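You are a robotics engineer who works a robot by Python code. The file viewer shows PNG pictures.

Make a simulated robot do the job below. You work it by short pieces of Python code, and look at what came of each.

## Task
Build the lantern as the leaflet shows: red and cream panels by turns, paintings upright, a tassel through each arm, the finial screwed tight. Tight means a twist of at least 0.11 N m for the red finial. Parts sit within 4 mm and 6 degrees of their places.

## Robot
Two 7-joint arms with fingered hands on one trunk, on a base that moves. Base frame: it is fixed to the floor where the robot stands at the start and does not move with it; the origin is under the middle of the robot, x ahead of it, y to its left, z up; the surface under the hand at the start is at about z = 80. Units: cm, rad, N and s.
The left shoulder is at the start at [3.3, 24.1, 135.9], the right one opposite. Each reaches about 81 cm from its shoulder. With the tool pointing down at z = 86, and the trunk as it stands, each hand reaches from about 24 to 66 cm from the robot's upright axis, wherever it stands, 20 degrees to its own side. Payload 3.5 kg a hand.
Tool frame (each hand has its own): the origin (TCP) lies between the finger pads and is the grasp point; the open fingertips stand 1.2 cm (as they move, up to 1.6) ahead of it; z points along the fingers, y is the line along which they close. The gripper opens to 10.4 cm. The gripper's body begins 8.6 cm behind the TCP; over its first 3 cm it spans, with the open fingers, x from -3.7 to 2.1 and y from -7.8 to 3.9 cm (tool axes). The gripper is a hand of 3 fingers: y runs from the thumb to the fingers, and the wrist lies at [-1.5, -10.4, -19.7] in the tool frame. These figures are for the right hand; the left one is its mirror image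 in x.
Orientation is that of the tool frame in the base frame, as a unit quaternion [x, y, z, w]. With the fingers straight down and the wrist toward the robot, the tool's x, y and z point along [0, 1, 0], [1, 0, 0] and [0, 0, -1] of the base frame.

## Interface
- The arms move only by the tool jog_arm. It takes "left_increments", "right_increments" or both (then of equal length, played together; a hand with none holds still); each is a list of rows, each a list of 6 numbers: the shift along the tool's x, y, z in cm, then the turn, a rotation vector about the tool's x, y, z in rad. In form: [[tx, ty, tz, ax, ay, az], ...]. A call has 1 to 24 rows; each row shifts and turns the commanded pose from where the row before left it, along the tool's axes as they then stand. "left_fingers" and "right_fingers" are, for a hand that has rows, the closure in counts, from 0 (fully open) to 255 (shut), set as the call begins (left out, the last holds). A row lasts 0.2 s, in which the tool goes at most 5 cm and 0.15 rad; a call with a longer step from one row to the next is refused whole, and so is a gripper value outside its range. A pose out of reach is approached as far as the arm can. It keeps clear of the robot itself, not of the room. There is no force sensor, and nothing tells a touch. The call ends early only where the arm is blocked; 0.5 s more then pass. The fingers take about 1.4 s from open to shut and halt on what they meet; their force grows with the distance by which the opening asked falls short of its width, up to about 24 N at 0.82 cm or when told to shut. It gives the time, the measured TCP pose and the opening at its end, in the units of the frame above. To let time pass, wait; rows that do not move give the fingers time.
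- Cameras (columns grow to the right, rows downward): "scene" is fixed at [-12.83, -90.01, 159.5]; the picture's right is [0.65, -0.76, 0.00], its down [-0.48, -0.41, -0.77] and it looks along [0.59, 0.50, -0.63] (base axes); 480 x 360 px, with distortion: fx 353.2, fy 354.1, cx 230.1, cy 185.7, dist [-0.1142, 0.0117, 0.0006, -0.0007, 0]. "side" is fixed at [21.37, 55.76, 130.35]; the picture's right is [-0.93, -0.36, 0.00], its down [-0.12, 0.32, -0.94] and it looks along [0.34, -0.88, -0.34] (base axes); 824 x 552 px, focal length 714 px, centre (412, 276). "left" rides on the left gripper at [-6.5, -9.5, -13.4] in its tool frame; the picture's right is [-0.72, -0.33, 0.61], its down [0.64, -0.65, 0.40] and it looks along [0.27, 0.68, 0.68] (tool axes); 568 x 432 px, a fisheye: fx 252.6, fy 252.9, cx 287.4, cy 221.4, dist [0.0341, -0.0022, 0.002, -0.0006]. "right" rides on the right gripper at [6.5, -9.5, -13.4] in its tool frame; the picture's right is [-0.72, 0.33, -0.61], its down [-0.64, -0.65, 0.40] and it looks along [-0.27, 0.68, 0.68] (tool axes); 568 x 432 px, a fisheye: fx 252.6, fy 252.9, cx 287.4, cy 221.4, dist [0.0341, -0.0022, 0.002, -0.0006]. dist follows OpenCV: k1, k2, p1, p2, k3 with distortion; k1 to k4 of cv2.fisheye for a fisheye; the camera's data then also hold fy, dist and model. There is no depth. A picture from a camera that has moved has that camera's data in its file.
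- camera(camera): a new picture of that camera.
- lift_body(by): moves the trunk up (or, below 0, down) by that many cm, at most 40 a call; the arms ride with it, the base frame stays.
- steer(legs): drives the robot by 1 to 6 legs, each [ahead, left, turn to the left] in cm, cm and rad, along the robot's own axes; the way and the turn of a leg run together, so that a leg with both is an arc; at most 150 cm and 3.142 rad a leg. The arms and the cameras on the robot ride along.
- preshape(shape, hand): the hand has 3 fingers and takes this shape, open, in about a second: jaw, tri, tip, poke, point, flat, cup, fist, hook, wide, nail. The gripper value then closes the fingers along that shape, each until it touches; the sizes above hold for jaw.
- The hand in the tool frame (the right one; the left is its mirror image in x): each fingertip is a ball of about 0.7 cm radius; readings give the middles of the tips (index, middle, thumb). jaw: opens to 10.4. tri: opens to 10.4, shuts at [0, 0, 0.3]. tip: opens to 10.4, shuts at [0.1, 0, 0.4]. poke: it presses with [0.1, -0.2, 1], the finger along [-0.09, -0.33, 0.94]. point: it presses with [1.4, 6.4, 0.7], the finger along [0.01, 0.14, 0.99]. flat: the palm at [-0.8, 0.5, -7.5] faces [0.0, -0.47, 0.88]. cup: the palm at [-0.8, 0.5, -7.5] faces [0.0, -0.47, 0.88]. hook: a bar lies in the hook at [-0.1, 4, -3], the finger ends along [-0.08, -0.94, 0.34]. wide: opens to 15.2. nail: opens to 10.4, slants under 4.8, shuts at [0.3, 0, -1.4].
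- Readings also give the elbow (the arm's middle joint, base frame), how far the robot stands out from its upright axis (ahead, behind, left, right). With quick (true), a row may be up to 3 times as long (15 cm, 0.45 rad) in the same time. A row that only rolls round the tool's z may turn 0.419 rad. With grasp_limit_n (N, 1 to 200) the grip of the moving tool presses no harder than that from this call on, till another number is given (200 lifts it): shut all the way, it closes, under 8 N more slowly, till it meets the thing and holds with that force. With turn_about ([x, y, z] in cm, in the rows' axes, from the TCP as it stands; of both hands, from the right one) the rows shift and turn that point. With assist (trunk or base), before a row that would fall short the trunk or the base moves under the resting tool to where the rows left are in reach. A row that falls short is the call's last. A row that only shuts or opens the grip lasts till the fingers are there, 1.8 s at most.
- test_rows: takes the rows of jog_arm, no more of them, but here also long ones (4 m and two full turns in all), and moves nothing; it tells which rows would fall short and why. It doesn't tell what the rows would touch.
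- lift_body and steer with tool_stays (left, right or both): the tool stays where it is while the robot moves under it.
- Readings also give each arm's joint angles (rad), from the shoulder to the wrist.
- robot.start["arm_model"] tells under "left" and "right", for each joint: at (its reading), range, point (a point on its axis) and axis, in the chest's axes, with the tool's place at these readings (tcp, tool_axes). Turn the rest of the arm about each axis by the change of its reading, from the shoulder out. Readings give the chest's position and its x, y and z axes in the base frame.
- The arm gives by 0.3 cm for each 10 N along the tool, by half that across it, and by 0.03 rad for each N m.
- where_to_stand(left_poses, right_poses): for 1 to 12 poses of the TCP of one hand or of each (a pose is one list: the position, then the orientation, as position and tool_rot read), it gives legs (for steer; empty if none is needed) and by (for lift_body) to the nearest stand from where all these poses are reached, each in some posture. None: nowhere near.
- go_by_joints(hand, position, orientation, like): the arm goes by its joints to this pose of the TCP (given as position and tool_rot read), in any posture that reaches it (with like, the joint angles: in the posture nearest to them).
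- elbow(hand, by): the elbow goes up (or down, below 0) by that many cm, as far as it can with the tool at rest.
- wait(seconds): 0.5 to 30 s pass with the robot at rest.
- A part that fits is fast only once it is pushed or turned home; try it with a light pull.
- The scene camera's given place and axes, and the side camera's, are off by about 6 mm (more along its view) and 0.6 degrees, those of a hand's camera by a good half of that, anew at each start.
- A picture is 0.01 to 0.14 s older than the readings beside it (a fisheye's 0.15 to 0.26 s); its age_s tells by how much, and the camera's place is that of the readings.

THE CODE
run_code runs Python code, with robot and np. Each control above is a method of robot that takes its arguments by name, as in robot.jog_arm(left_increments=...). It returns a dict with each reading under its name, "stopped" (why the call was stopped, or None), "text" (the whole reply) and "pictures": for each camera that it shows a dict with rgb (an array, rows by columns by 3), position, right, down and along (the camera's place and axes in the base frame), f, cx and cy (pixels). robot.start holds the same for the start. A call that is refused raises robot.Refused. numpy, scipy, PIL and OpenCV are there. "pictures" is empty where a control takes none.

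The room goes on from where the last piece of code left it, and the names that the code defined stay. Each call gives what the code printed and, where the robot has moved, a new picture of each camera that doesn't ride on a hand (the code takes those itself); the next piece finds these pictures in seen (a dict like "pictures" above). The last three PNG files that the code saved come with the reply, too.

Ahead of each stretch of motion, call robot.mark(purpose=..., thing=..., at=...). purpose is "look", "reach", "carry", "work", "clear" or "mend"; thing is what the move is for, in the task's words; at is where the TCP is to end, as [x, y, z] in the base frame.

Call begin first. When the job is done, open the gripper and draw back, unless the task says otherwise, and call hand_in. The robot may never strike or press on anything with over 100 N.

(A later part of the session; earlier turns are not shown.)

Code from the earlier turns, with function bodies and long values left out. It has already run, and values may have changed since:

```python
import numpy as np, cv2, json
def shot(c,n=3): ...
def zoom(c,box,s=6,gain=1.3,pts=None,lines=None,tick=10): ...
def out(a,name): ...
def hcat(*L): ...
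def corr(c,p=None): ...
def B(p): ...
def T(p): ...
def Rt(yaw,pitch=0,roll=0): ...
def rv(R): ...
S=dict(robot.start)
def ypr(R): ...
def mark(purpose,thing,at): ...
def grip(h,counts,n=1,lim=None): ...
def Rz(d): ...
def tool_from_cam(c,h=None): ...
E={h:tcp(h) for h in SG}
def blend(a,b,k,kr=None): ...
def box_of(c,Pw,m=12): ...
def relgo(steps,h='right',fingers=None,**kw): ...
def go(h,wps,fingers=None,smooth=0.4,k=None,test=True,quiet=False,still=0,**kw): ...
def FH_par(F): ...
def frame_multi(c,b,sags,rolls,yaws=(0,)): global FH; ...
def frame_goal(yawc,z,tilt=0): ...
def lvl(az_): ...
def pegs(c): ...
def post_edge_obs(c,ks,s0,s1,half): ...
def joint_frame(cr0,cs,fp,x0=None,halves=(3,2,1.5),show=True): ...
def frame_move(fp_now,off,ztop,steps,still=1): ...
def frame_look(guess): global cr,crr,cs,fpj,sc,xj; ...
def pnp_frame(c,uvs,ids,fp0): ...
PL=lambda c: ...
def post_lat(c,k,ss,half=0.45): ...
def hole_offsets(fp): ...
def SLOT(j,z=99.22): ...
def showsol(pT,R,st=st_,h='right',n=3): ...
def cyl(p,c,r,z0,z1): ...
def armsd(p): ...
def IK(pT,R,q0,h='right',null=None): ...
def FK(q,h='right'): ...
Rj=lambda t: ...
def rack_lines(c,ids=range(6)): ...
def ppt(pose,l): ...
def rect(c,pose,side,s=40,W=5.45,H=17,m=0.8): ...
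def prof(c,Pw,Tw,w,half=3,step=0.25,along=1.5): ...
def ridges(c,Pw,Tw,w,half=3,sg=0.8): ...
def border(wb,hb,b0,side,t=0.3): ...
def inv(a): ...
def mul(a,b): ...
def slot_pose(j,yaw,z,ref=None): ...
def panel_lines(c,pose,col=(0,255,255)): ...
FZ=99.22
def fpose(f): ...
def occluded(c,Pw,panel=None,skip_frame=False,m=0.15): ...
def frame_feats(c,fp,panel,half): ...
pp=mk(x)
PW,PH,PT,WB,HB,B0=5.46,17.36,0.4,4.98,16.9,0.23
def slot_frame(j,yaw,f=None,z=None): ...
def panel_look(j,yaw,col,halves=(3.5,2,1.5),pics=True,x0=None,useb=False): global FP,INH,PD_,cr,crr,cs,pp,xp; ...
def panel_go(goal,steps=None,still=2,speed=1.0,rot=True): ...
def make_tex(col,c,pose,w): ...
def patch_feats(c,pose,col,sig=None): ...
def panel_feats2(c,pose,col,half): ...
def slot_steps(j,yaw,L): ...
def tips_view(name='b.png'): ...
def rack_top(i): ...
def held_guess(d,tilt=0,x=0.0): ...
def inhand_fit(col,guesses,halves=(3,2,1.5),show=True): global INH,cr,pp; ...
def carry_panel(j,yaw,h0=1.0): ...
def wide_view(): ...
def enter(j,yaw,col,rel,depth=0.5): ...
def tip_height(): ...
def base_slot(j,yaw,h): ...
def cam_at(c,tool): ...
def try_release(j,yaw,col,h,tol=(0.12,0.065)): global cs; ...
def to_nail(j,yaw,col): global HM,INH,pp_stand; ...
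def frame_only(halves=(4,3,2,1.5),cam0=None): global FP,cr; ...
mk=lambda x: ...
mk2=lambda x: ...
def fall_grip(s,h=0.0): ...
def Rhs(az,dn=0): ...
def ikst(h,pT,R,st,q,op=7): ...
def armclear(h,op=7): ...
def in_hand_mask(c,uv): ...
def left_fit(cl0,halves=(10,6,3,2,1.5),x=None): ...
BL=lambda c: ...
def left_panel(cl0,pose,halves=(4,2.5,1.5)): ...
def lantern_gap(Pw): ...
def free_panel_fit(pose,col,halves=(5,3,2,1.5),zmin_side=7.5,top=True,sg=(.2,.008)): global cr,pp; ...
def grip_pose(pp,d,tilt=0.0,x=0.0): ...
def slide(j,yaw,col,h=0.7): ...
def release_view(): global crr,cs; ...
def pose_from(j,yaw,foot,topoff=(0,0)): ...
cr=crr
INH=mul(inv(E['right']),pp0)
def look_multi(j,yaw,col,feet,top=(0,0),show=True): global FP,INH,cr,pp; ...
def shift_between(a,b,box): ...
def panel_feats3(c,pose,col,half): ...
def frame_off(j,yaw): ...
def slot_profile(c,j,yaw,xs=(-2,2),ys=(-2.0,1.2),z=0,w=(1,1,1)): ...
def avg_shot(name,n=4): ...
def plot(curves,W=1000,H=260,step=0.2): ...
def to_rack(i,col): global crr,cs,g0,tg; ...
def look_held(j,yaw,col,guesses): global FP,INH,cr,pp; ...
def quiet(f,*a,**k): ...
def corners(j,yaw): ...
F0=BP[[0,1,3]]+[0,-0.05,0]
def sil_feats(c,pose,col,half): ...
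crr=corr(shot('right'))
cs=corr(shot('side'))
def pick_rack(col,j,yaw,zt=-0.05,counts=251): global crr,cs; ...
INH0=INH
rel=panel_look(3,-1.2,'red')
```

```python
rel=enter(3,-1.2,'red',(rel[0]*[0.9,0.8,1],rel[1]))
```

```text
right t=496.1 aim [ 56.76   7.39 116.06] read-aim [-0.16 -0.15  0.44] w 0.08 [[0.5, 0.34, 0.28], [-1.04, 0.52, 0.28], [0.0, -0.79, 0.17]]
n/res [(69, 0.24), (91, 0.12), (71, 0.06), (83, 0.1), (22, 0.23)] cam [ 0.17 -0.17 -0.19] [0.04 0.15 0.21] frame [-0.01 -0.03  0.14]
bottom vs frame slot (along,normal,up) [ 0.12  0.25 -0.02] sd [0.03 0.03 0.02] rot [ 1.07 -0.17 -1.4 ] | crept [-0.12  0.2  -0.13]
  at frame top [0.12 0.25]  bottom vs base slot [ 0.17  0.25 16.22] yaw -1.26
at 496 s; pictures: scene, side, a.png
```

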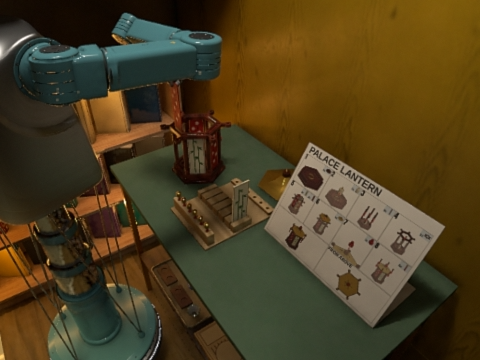

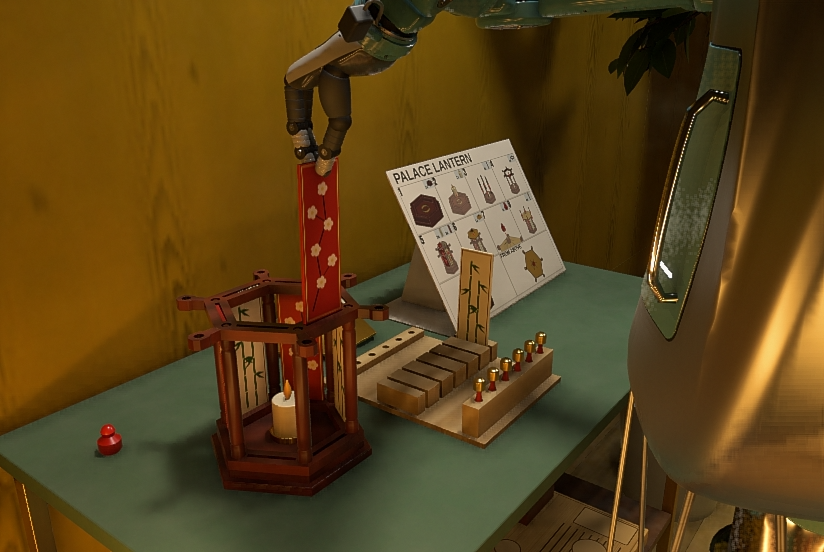

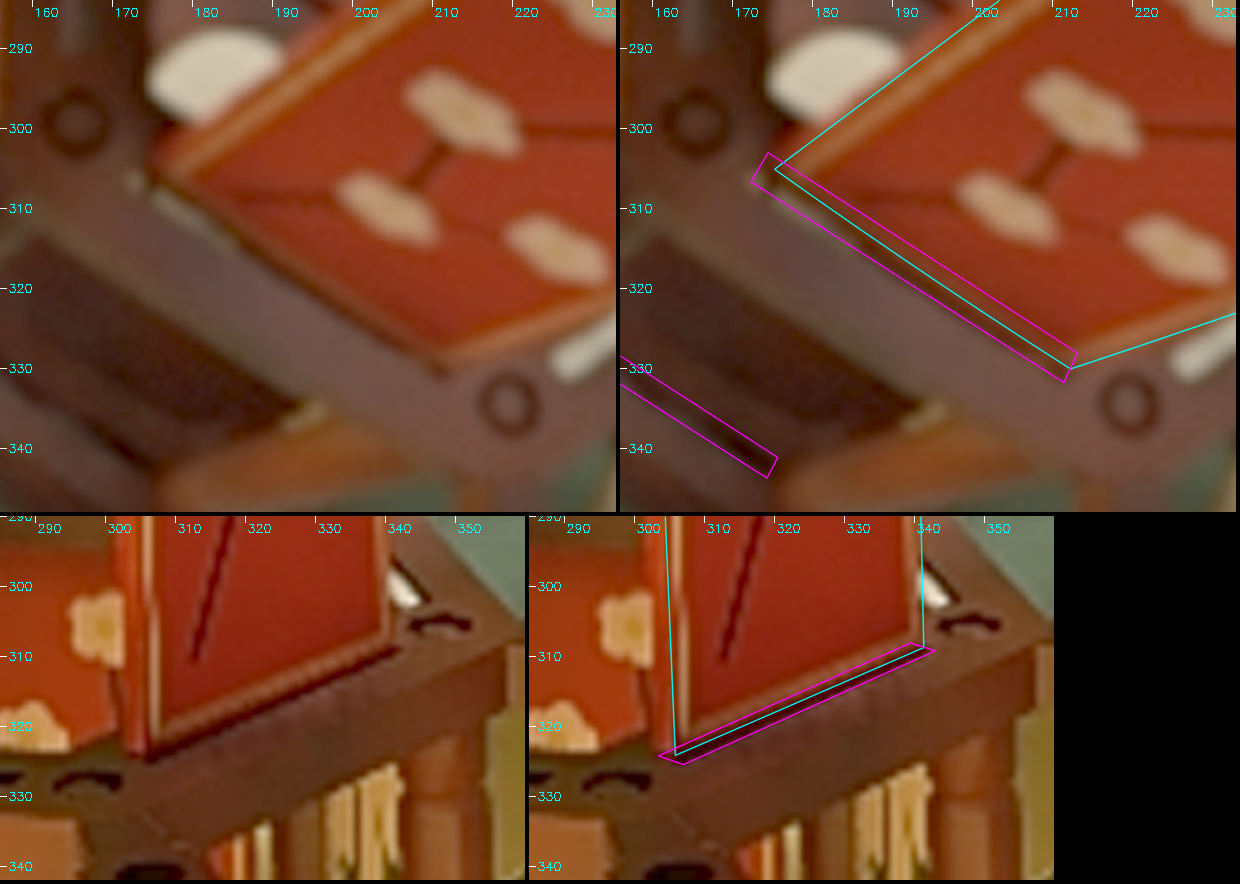

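```python
mark('mend','red panel',T(E['right'][0]))
Ecmd=E['right']; tv=tool_from_cam(cr); print(T(tv[0]),ypr(tv[1]),S['right_joint angles'])
E['right']=(B([T(tv[0])[0],T(tv[0])[1],116.1]),tv[1])
relgo(slot_steps(3,-1.2,[[0,0,0.5],[-0.08,-0.12,0.22],[0,0,0]]))
rel=panel_look(3,-1.2,'red'); print(S['right_joint angles'],T(S['right_elbow']),np.degrees(rv(INH[1]@np.diag([-1,1,-1.]))),ppt(INH,[0,0,PH])[0])
```

```text
[ 56.78   7.4  116.39] [-2.73  6.12  0.51] [1.518, 0.466, -1.515, 2.037, 0.78, -1.859, 1.829]
right t=497.0 aim [ 56.66   7.48 116.82] read-aim [-0.25 -0.04 -0.12] w 0.08 [[0.5, 0.34, 0.28], [-1.04, 0.52, 0.28], [0.0, -0.79, 0.17]]
n/res [(69, 0.14), (93, 0.13), (71, 0.06), (80, 0.12), (22, 0.19)] cam [-0.05  0.01 -0.01] [-0.07 -0.13 -0.3 ] frame [-0.01 -0.06  0.24]
bottom vs frame slot (along,normal,up) [-0.1   0.04  0.28] sd [0.03 0.03 0.02] rot [ 0.87  0.03 -1.46] | crept [0.1  0.   0.09]
[1.59, 0.463, -1.566, 2.039, 0.843, -1.833, 1.864] [ 50.5  -20.78 135.41] [ 5.05 -0.3  -0.1 ] [-0.15 -0.23 -0.11]
at 497 s; pictures: scene, side, a.png
```

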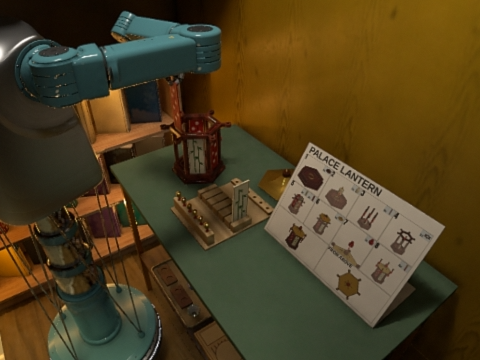

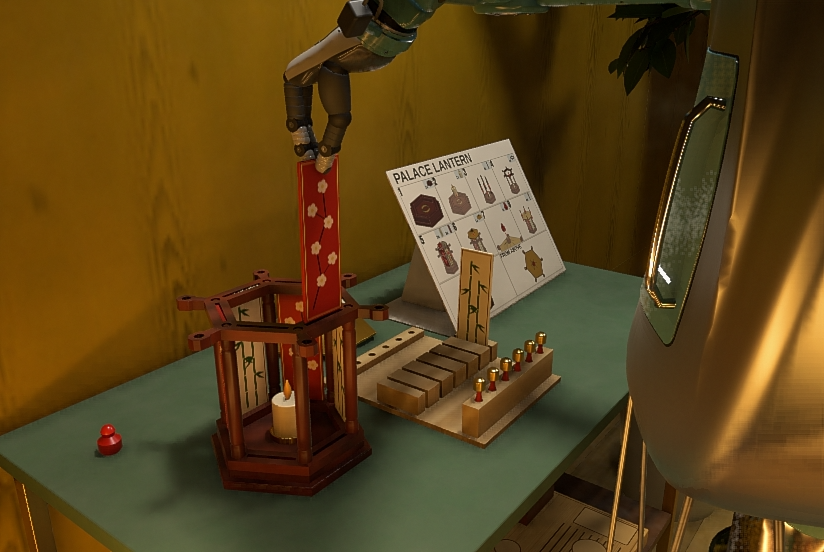

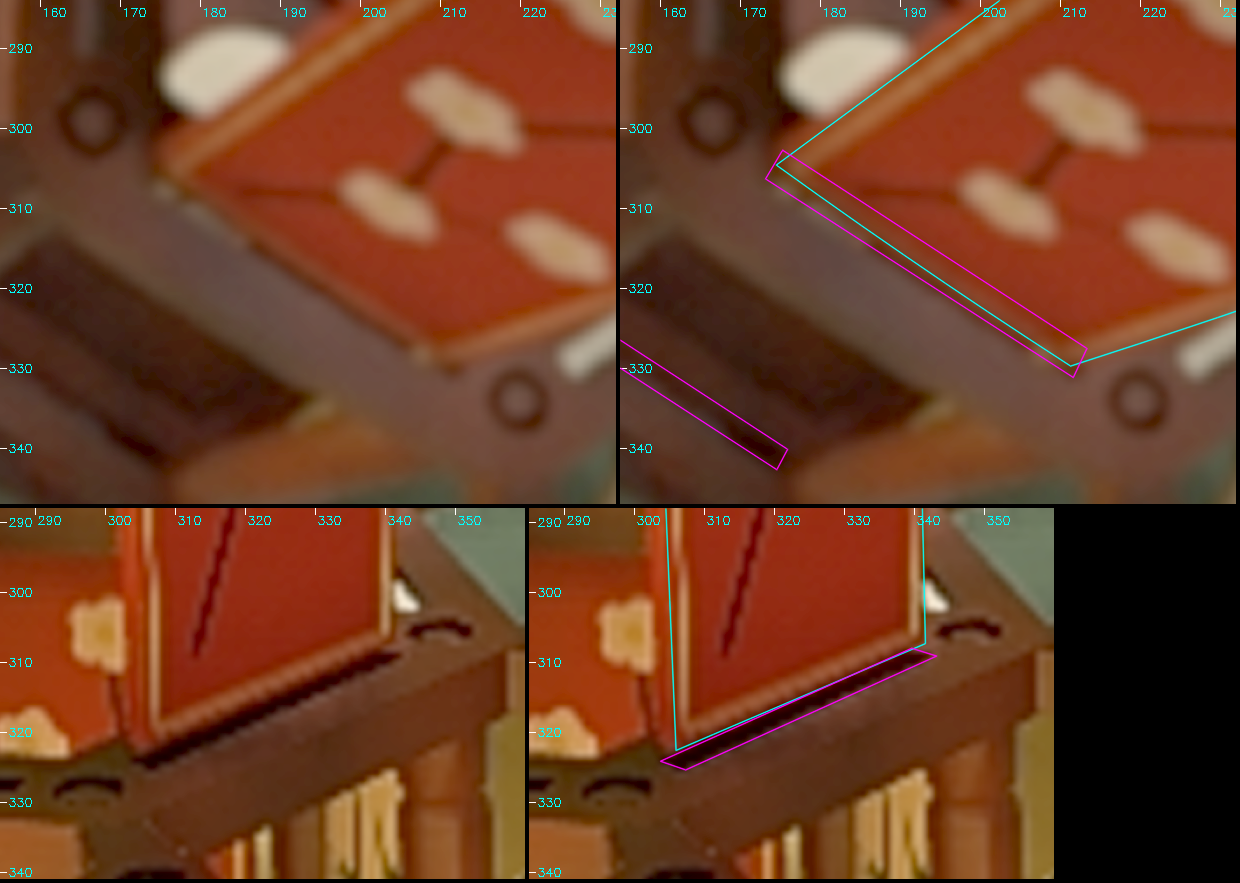

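```python
mark('carry','red panel',T(mul(base_slot(3,-1.2,0.5),inv(INH))[0]))
sf=slot_frame(3,-1.2); E['right']=tool_from_cam(cr); r0=mul(inv(sf),pp)[1]
Rg=Rz(1.4)@r0
t1=mul(mul(sf,(np.array([-0.02,-0.02,0.2]),Rg)),inv(INH)); t2=(t1[0]+B([0,0,-0.5]),t1[1])
go('right',[(T(t1[0]),t1[1],0.5,0.03),(T(t2[0]),t2[1],0.25)],smooth=0.2,still=1,k=0)
rel=panel_look(3,-1.2,'red'); print(S['right_joint angles'],T(S['right_elbow']),np.degrees(rv(INH[1]@np.diag([-1,1,-1.]))),ppt(INH,[0,0,PH])[0])
```

```text
right t=498.0 aim [ 56.55   7.45 116.19] read-aim [-0.15 -0.09  0.19] [ 0.01  0.06 -0.29] w 0.08 q [ 1.58  0.47 -1.57  2.05  0.83 -1.81  1.85] elb [ 50.78 -21.15 134.74]
n/res [(66, 0.21), (89, 0.15), (71, 0.07), (71, 0.11), (21, 0.3)] cam [ 0.07 -0.09  0.03] [-0.1   0.05  0.02] frame [ 0.   -0.05  0.21]
bottom vs frame slot (along,normal,up) [ 0.07  0.06 -0.28] sd [0.03 0.03 0.02] rot [ 0.78 -0.03 -0.28] | crept [-0.03  0.01  0.05]
  at frame top [0.07 0.05]  bottom vs base slot [ 0.14  0.06 15.95] yaw -0.07
[1.58, 0.475, -1.573, 2.047, 0.826, -1.812, 1.85] [ 50.78 -21.15 134.74] [ 5.09 -0.33  0.05] [-0.17 -0.21 -0.06]
at 498 s; pictures: scene, side, a.png
```

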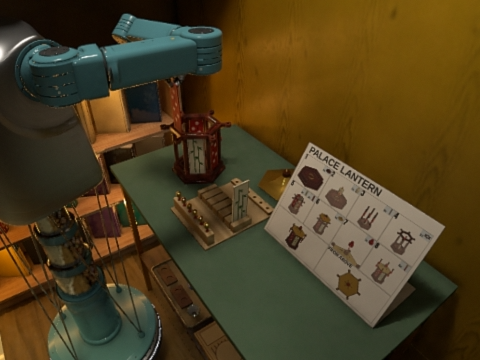

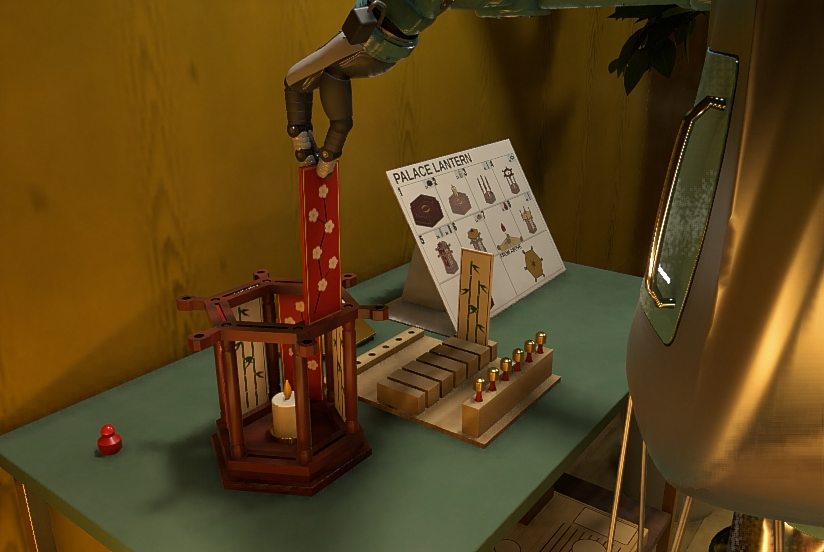

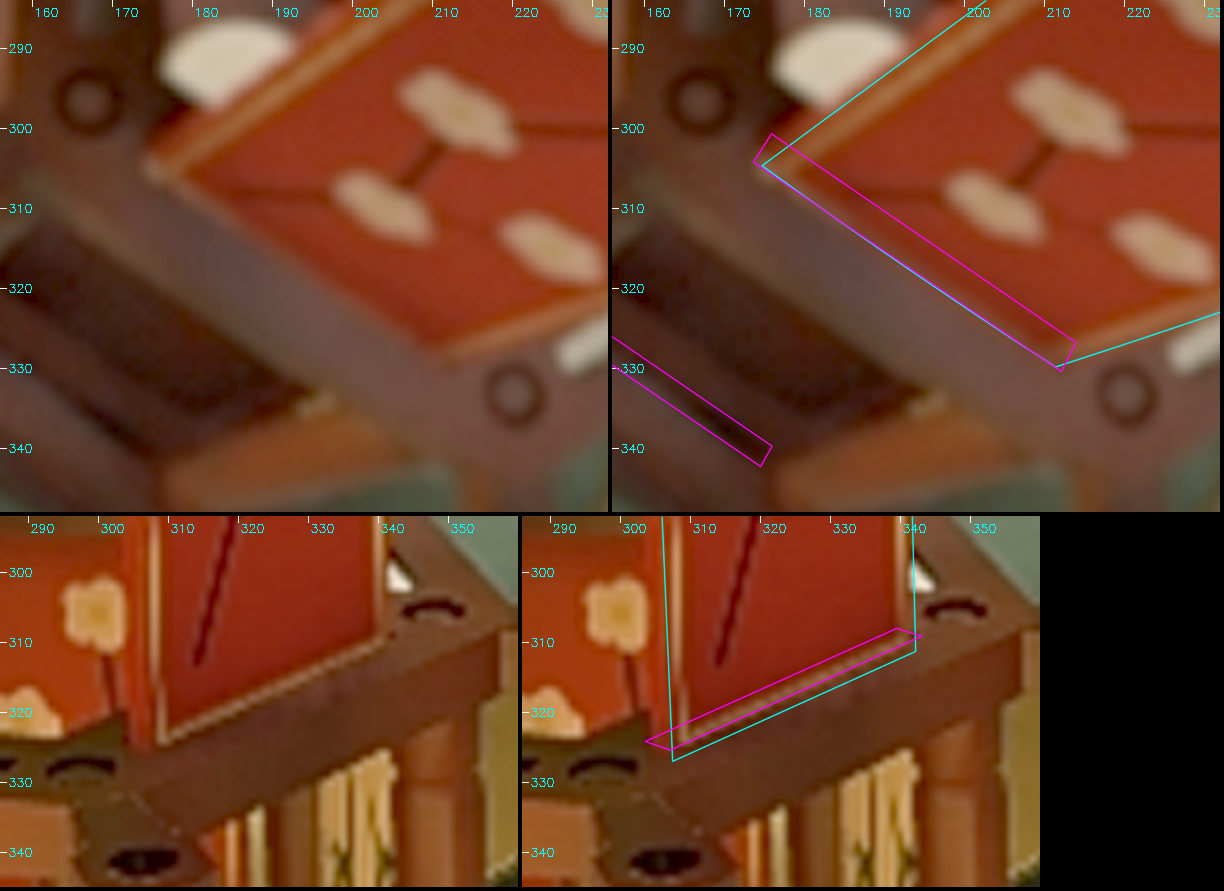

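```python
def slide2(j,yaw,col,h=0.7,n=-0.1):
    global INH0
    E['right']=tool_from_cam(cr); fo=frame_off(j,yaw)
    t1=mul(mul(slot_frame(j,yaw),(np.array([0,0,-2.0]),np.eye(3))),inv(INH)); t2=mul(pose_from(j,yaw,[0,n,h],fo),inv(INH))
    go('right',[(T(t1[0]),t1[1],0.9,0.03),(T(t2[0]),t2[1],2.3)],smooth=0.3,still=2,k=0)
    r=look_multi(j,yaw,col,[[0,n,h],[0,n+0.3,h],[0,n-0.3,h]],fo); print(T(tool_from_cam(cr)[0]),ypr(tool_from_cam(cr)[1]),ppt(INH,[0,0,PH])[0],S['right_fingertips']); return r
rel=slide2(3,-1.2,'red')
```

```text
right t=500.5 aim [ 56.81   7.48 101.  ] read-aim [-0.34  0.03  0.04] [-0.07 -0.08  0.42] w 0.06 q [ 1.32  0.44 -1.78  1.89  0.52 -1.59  1.95] elb [ 49.4  -20.75 127.12]
  guess [0, -0.1, 0.7] -> [-0.01 -0.09  0.63] score 211
  guess [0, 0.19999999999999998, 0.7] -> [-0.01 -0.09  0.63] score 219
  guess [0, -0.4, 0.7] -> [-0.02 -0.1   0.63] score 211
n/res [(40, 0.26), (76, 0.14), (60, 0.08), (68, 0.1), (1, 0.04)] cam [-0.02  0.01  0.  ] [ 0.03  0.02 -0.06] frame [-0.16 -0.08  0.35]
bottom vs frame slot (along,normal,up) [ -0.13   0.09 -15.62] sd [0.05 0.05 0.04] rot [ 0.4   0.33 -0.46] | crept [-0.  0.  0.]
  at frame top [-0.04 -0.02]  bottom vs base slot [ 0.   -0.07  0.62] yaw -0.11
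[ 56.63   7.46 100.85] [-0.87  4.96  0.34] [-0.17 -0.22 -0.13] [[0.5, 0.34, 0.28], [-1.11, 0.51, 0.33], [0.0, -0.79, 0.17]]
at 501 s; pictures: scene, side, a.png
```

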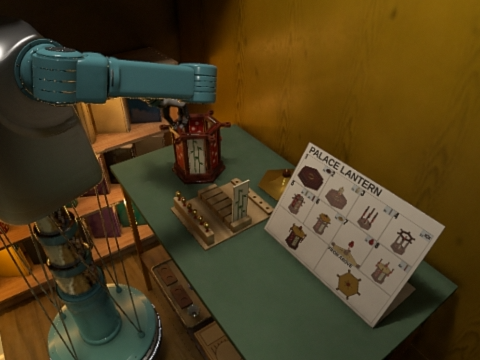

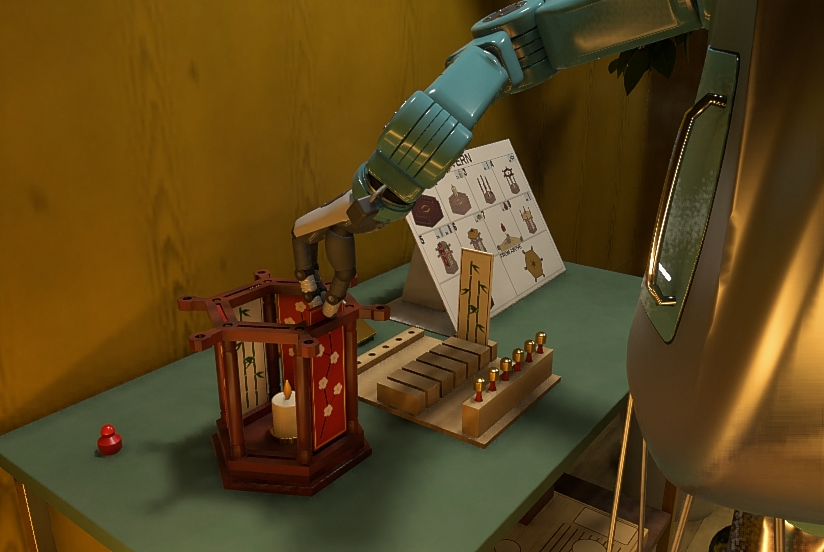

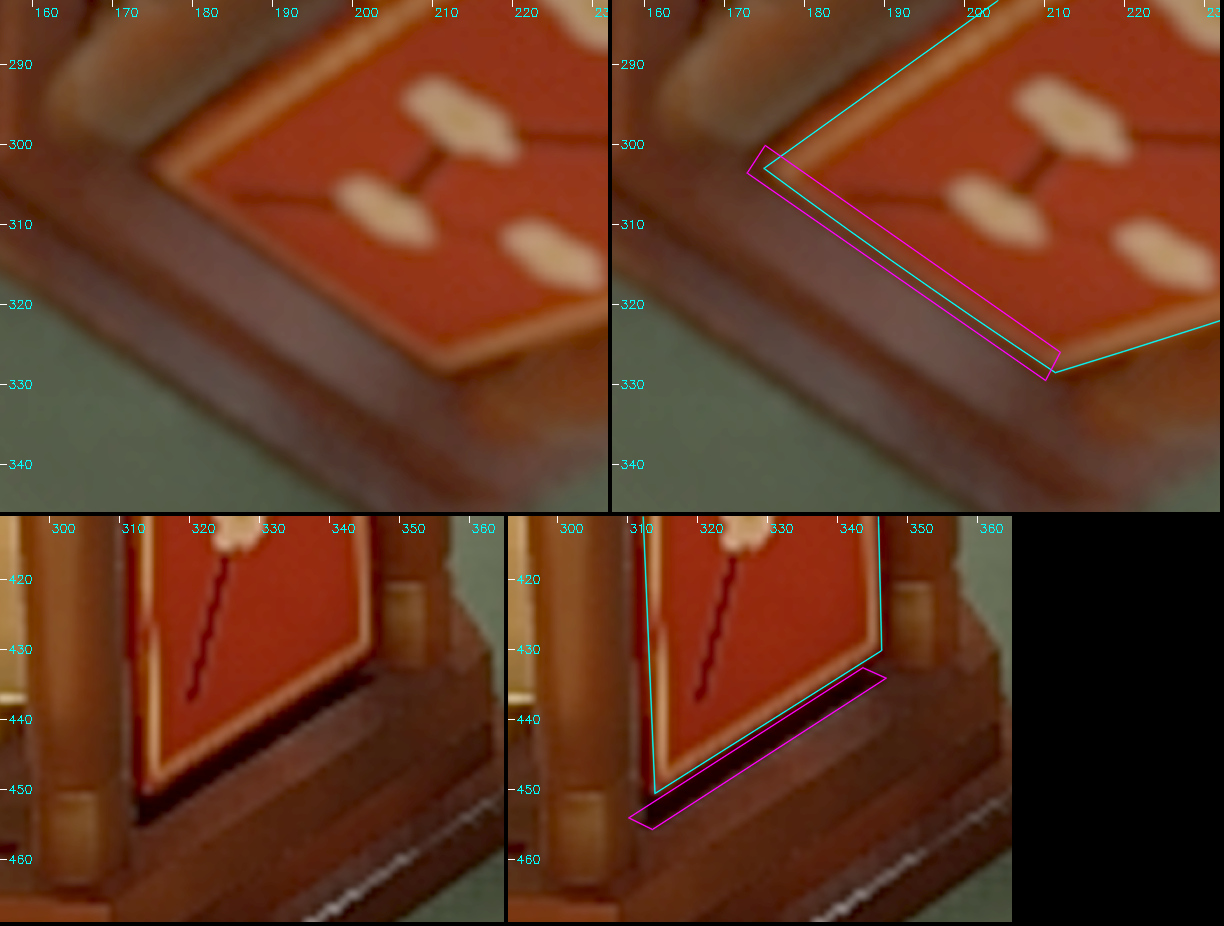

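```python
grip('right',222,n=1)
crr=corr(shot('right')); cs=corr(shot('side')); out(hcat(zoom(crr,(150,200,330,350),4,1.9),zoom(cs,(170,250,390,480),3,1.6)),'c.png')
```

```text
right t=501.7 width 1.5 [[0.58, 1.31, 0.46], [-1.06, 1.32, 0.44], [0.0, -1.52, 0.26]]
at 502 s; pictures: scene, side, c.png
```

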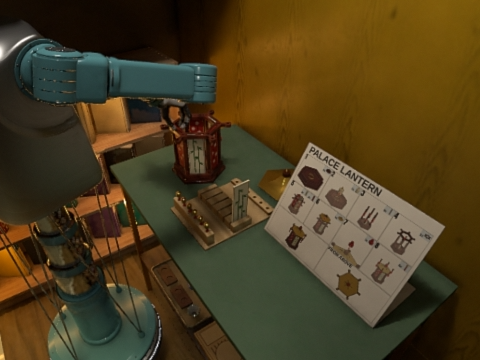

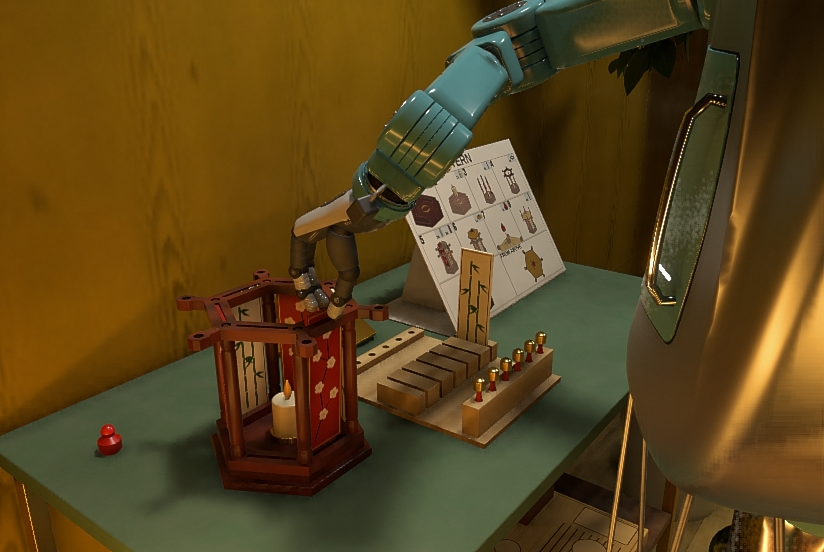

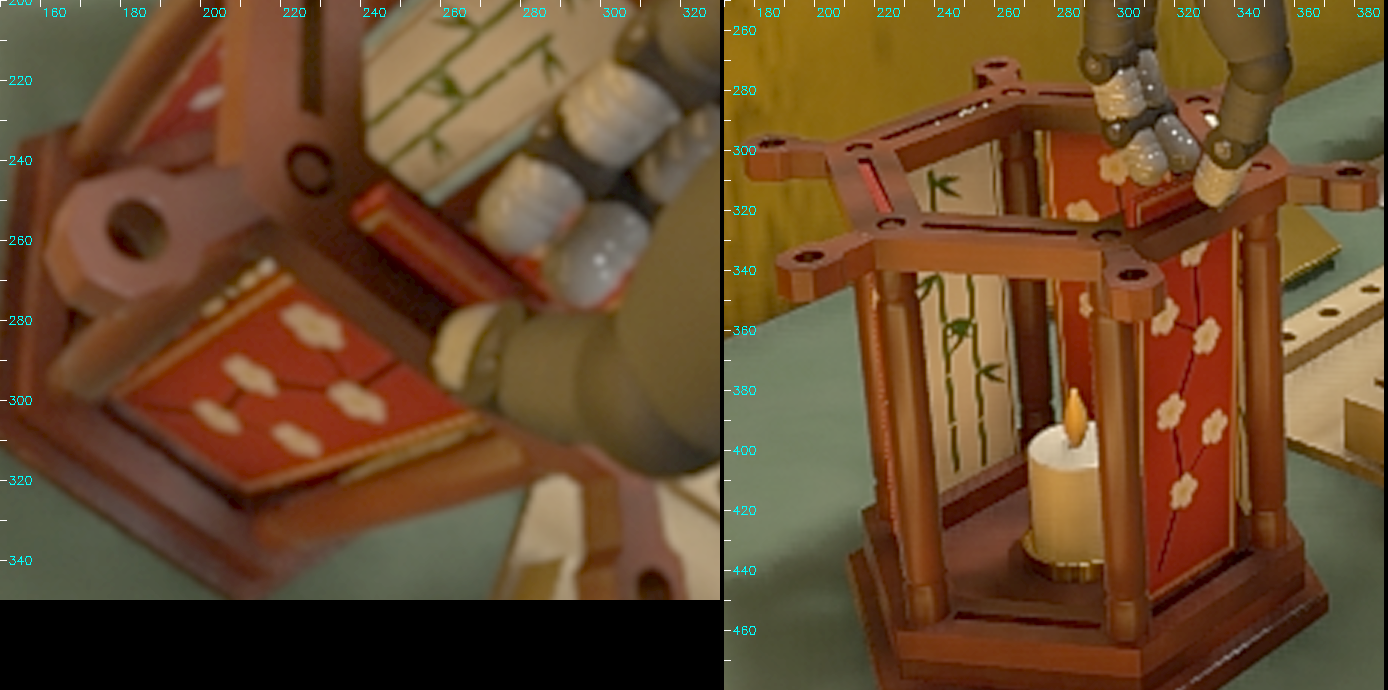

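```python
E['right']=tool_from_cam(cr); FP=F0.copy()
rel=look_multi(3,-1.2,'red',[[0,0.4,0.03],[-0.2,0.7,0.03],[-0.3,0.4,0.03]],(0,-0.05)); tips_view()
print(T(tool_from_cam(cr)[0]),ypr(tool_from_cam(cr)[1]),T(ppt(pp,[0,0,PH])[0]),S['right_fingertips'])
```

```text
guess [0, 0.4, 0.03] -> [-0.1   0.8  -0.02] score 200
  guess [-0.2, 0.7, 0.03] -> [-0.08  0.81 -0.03] score 201
  guess [-0.3, 0.4, 0.03] -> [-0.1   0.8  -0.02] score 198
n/res [(41, 0.21), (76, 0.12), (63, 0.09), (54, 0.1), (12, 0.79)] cam [ 0.04 -0.01 -0.  ] [-0.02 -0.1   0.06] frame [-0.   -0.03  0.06]
bottom vs frame slot (along,normal,up) [ -0.14   0.8  -16.25] sd [0.05 0.05 0.04] rot [ 3.1   0.13 -0.04] | crept [-0.    0.01 -0.01]
  at frame top [-0.1  -0.08]  bottom vs base slot [-0.11  0.79 -0.02] yaw 0.02
tips in panel frame (from top) [[-0.61  1.5   0.18]
 [ 1.03  1.52  0.18]
 [-0.02 -1.33  0.29]] over frame [1.34 1.35 1.3 ]
[ 56.6    7.47 100.9 ] [-0.85  4.83  0.53] [ 56.45   7.45 100.3 ] [[0.58, 1.31, 0.46], [-1.06, 1.32, 0.44], [0.0, -1.52, 0.26]]
at 502 s; pictures: a.png, b.png
```

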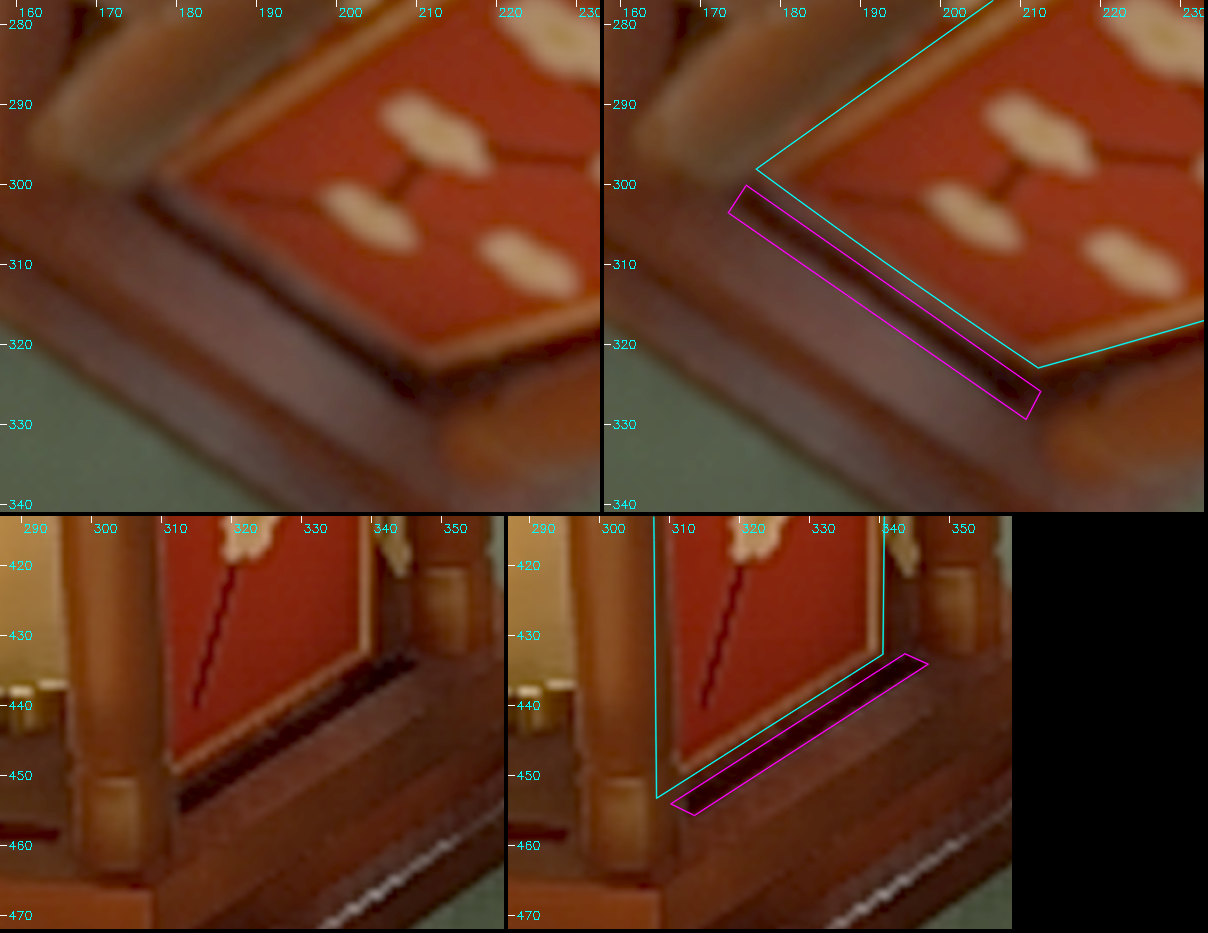

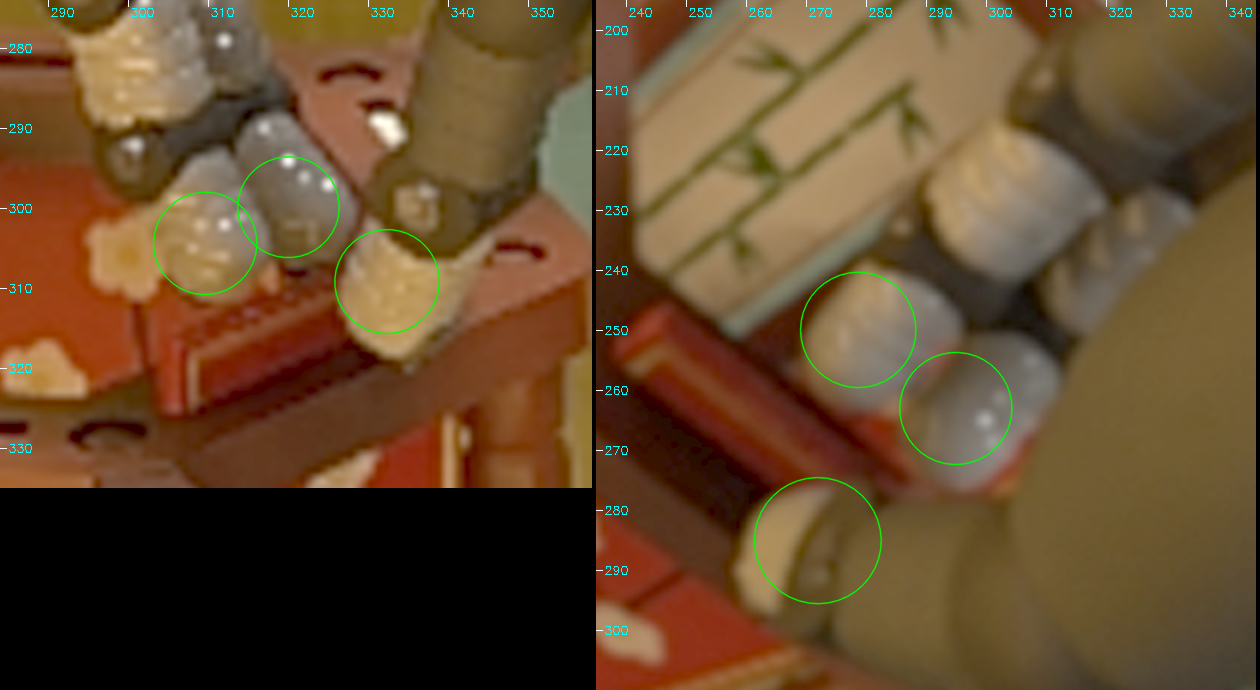

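```python
pp0=pp; tv=tool_from_cam(cr); E['right']=tv
c_=T(ppt(slot_frame(3,-1.2),np.array([-0.05,0.12,0]))[0]); c_[2]=100.72
mark('mend','red panel',c_)
go('right',[(c_,Rt(-1.4,2.3,0.3),0.5,0.06)],smooth=0.2,still=2,k=0)
rel=look_multi(3,-1.2,'red',[[-0.1,0.8,0.03]],(-0.1,-0.1)); tips_view()
print(T(tool_from_cam(cr)[0]),c_,ypr(tool_from_cam(cr)[1]),T(ppt(pp,[0,0,PH])[0]),S['right_fingertips'])
```

```text
right t=502.7 aim [ 56.71   7.4  100.72] read-aim [-0.   -0.18  0.13] [-0.23  0.11  0.03] w 1.54 q [ 1.32  0.45 -1.76  1.86  0.56 -1.57  1.92] elb [ 49.31 -20.72 127.31]
  guess [-0.1, 0.8, 0.03] -> [-0.15  0.76  0.01] score 204
n/res [(41, 0.16), (76, 0.12), (61, 0.09), (54, 0.09), (7, 1.22)] cam [-0.02 -0.    0.  ] [-0.    0.05 -0.02] frame [-0.   -0.03  0.08]
bottom vs frame slot (along,normal,up) [ -0.18   0.77 -16.23] sd [0.06 0.05 0.04] rot [ 3.1   0.2  -0.01] | crept [ 0.   -0.    0.01]
  at frame top [-0.12 -0.11]  bottom vs base slot [-0.14  0.77  0.  ] yaw 0.07
tips in panel frame (from top) [[-0.4   1.71 -0.17]
 [ 1.24  1.71 -0.15]
 [ 0.15 -1.12  0.07]] over frame [1.02 1.04 1.11]
[ 56.81   7.29 100.65] [ 56.71   7.4  100.72] [-1.56  2.27  0.23] [ 56.43   7.47 100.32] [[0.58, 1.31, 0.46], [-1.06, 1.32, 0.44], [0.0, -1.52, 0.26]]
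at 503 s; pictures: scene, side, a.png, b.png
```

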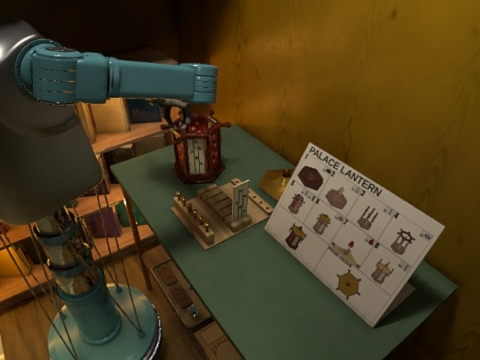

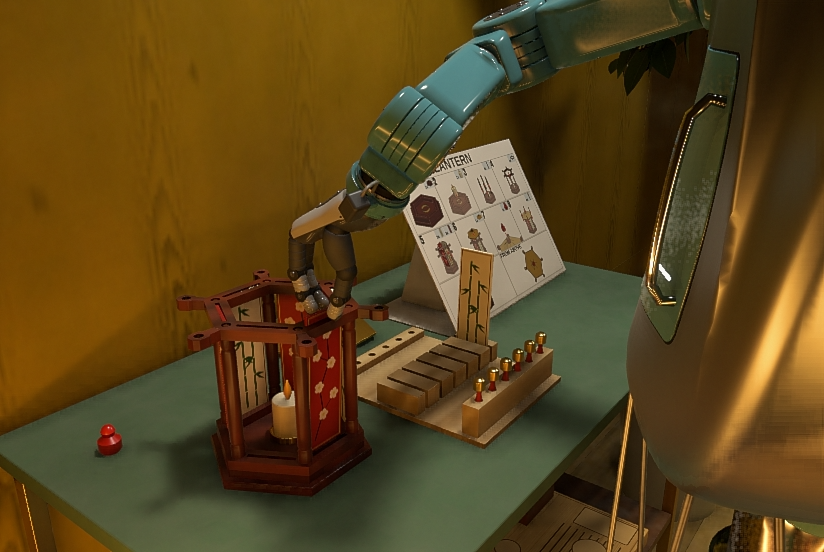

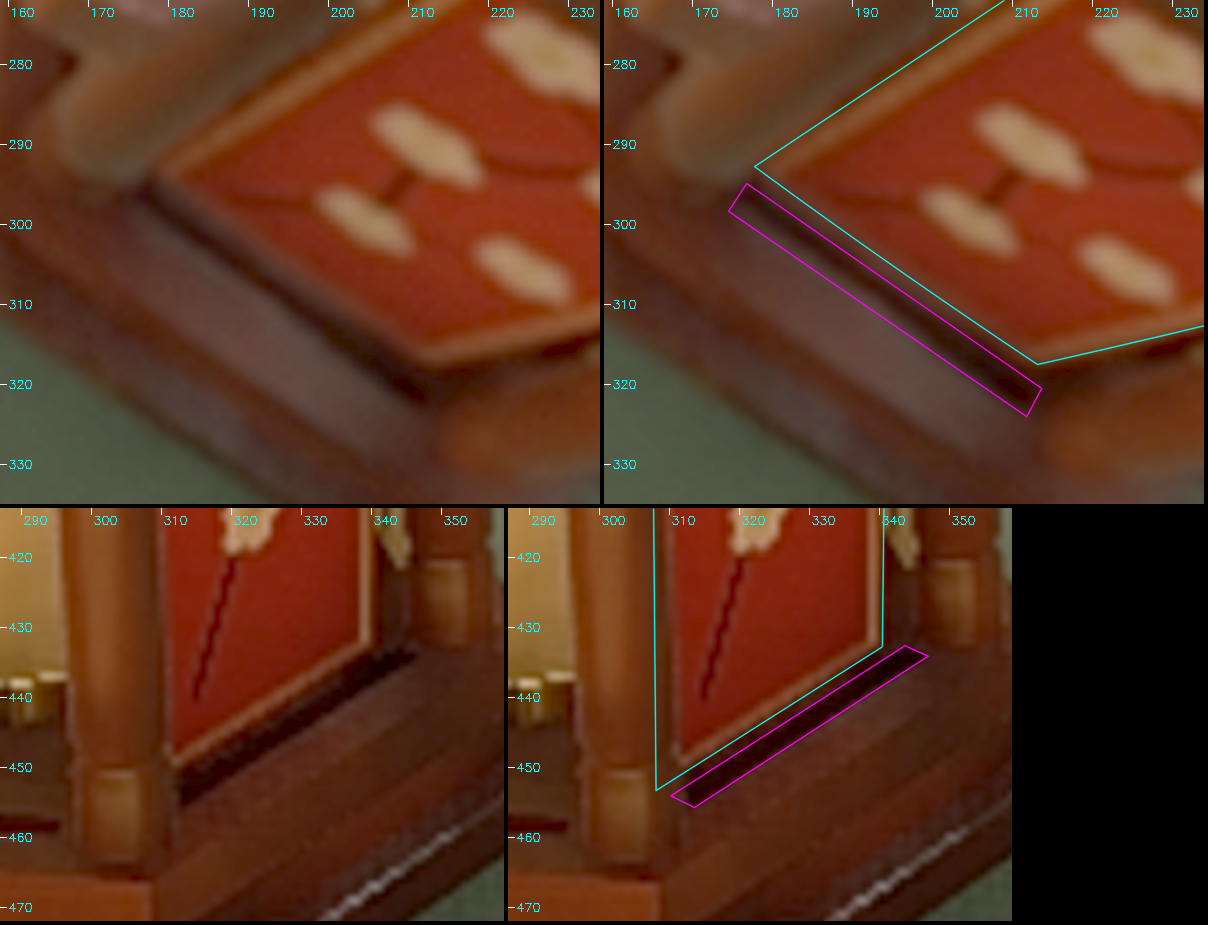

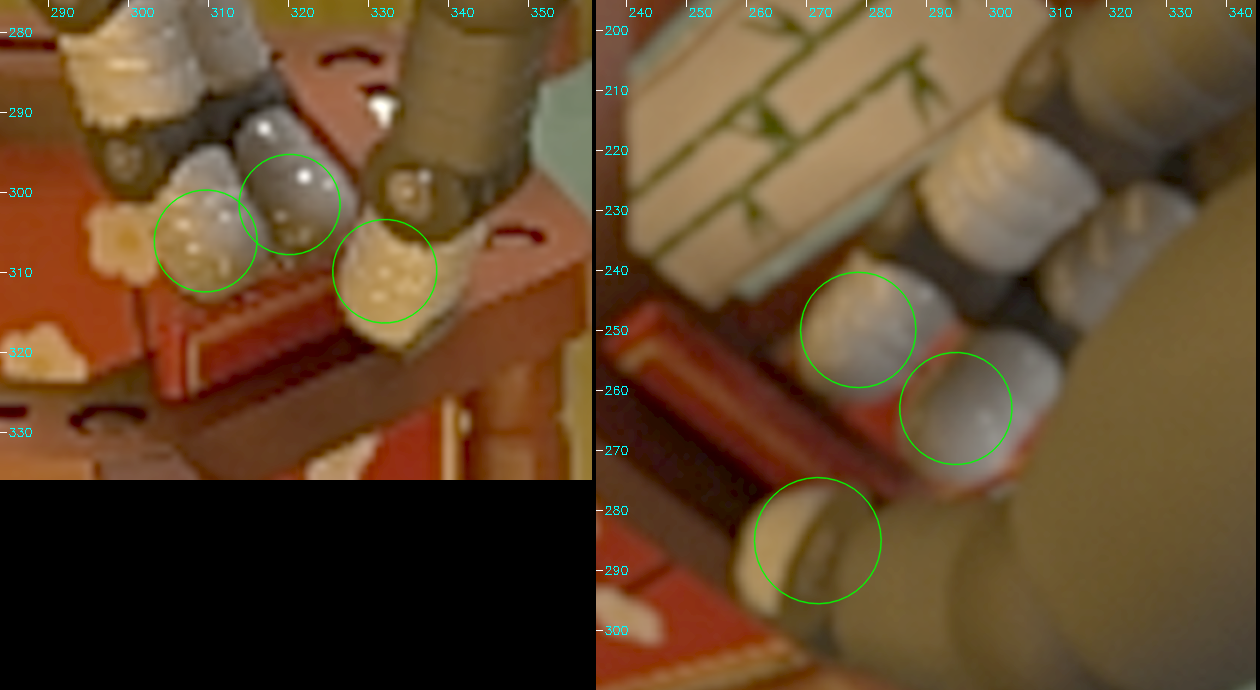

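```python
E['right']=tool_from_cam(cr)
relgo([[-0.03,0.05,0.07],[0,0,0]],fingers=234)
rel=quiet(look_multi,3,-1.2,'red',[[-0.1,0.8,0.03]],(-0.1,-0.1)); tv=tool_from_cam(cr); print(rel[0],T(tv[0]),ypr(tv[1]),S['right_fingertips'])
if 100.67<T(tv[0])[2]<100.8 and T(tv[0])[0]>56.66:
    E['right']=tv; grip('right',248,n=2)
    rel=look_multi(3,-1.2,'red',[[0,0.0,0.03],[-0.1,0.5,0.05],[0,-0.5,0.05],[0,1.0,0.05],[0,-1.0,0.05]],(-0.05,0.1)); tips_view()
    print(T(tool_from_cam(cr)[0]),ypr(tool_from_cam(cr)[1]),T(ppt(pp,[0,0,PH])[0]),S['right_fingertips'])
```

```text
right t=504.2 aim [ 56.78   7.34 100.72] read-aim [-0.09  0.02  0.1 ] w 0.68 [[0.65, 0.79, 0.36], [-0.99, 0.86, 0.3], [0.08, -0.78, 0.16]]
[  0.12  -0.11 -16.49] [ 56.91   7.38 100.68] [-1.47  2.46 -0.19] [[0.65, 0.79, 0.36], [-0.99, 0.86, 0.3], [0.08, -0.78, 0.16]]
right t=505.1 width 0.21 [[0.57, 0.86, 0.45], [-1.06, 0.81, 0.33], [-0.01, -0.85, 0.29]]
  guess [0, 0.0, 0.03] -> [0.03 0.05 0.02] score 160
  guess [-0.1, 0.5, 0.05] -> [0.02 0.04 0.02] score 163
  guess [0, -0.5, 0.05] -> [ 0.05  0.08 -1.28] score 228
  guess [0, 1.0, 0.05] -> [0.45 0.49 1.35] score 148
  guess [0, -1.0, 0.05] -> [ 0.06  0.09 -1.28] score 224
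n/res [(40, 0.2), (90, 0.13), (64, 0.07), (68, 0.09), (0, 0)] cam [-0.03  0.01 -0.02] [ 0.02  0.09 -0.01] frame [ 0.01 -0.04  0.09]
bottom vs frame slot (along,normal,up) [  0.02   0.09 -17.52] sd [0.07 0.07 0.04] rot [ 0.23 -0.27 -0.48] | crept [-0.    0.    0.02]
  at frame top [-0.07  0.02]  bottom vs base slot [ 0.07  0.1  -1.28] yaw -0.39
tips in panel frame (from top) [[-0.58  1.16  1.18]
 [ 1.05  1.11  1.3 ]
 [-0.   -0.55  1.27]] over frame [1.03 1.15 1.11]
[ 56.9    7.41 100.66] [-1.53  2.6  -0.16] [56.62  7.4  99.06] [[0.57, 0.86, 0.45], [-1.06, 0.81, 0.33], [-0.01, -0.85, 0.29]]
at 505 s; pictures: scene, side, a.png, b.png
```

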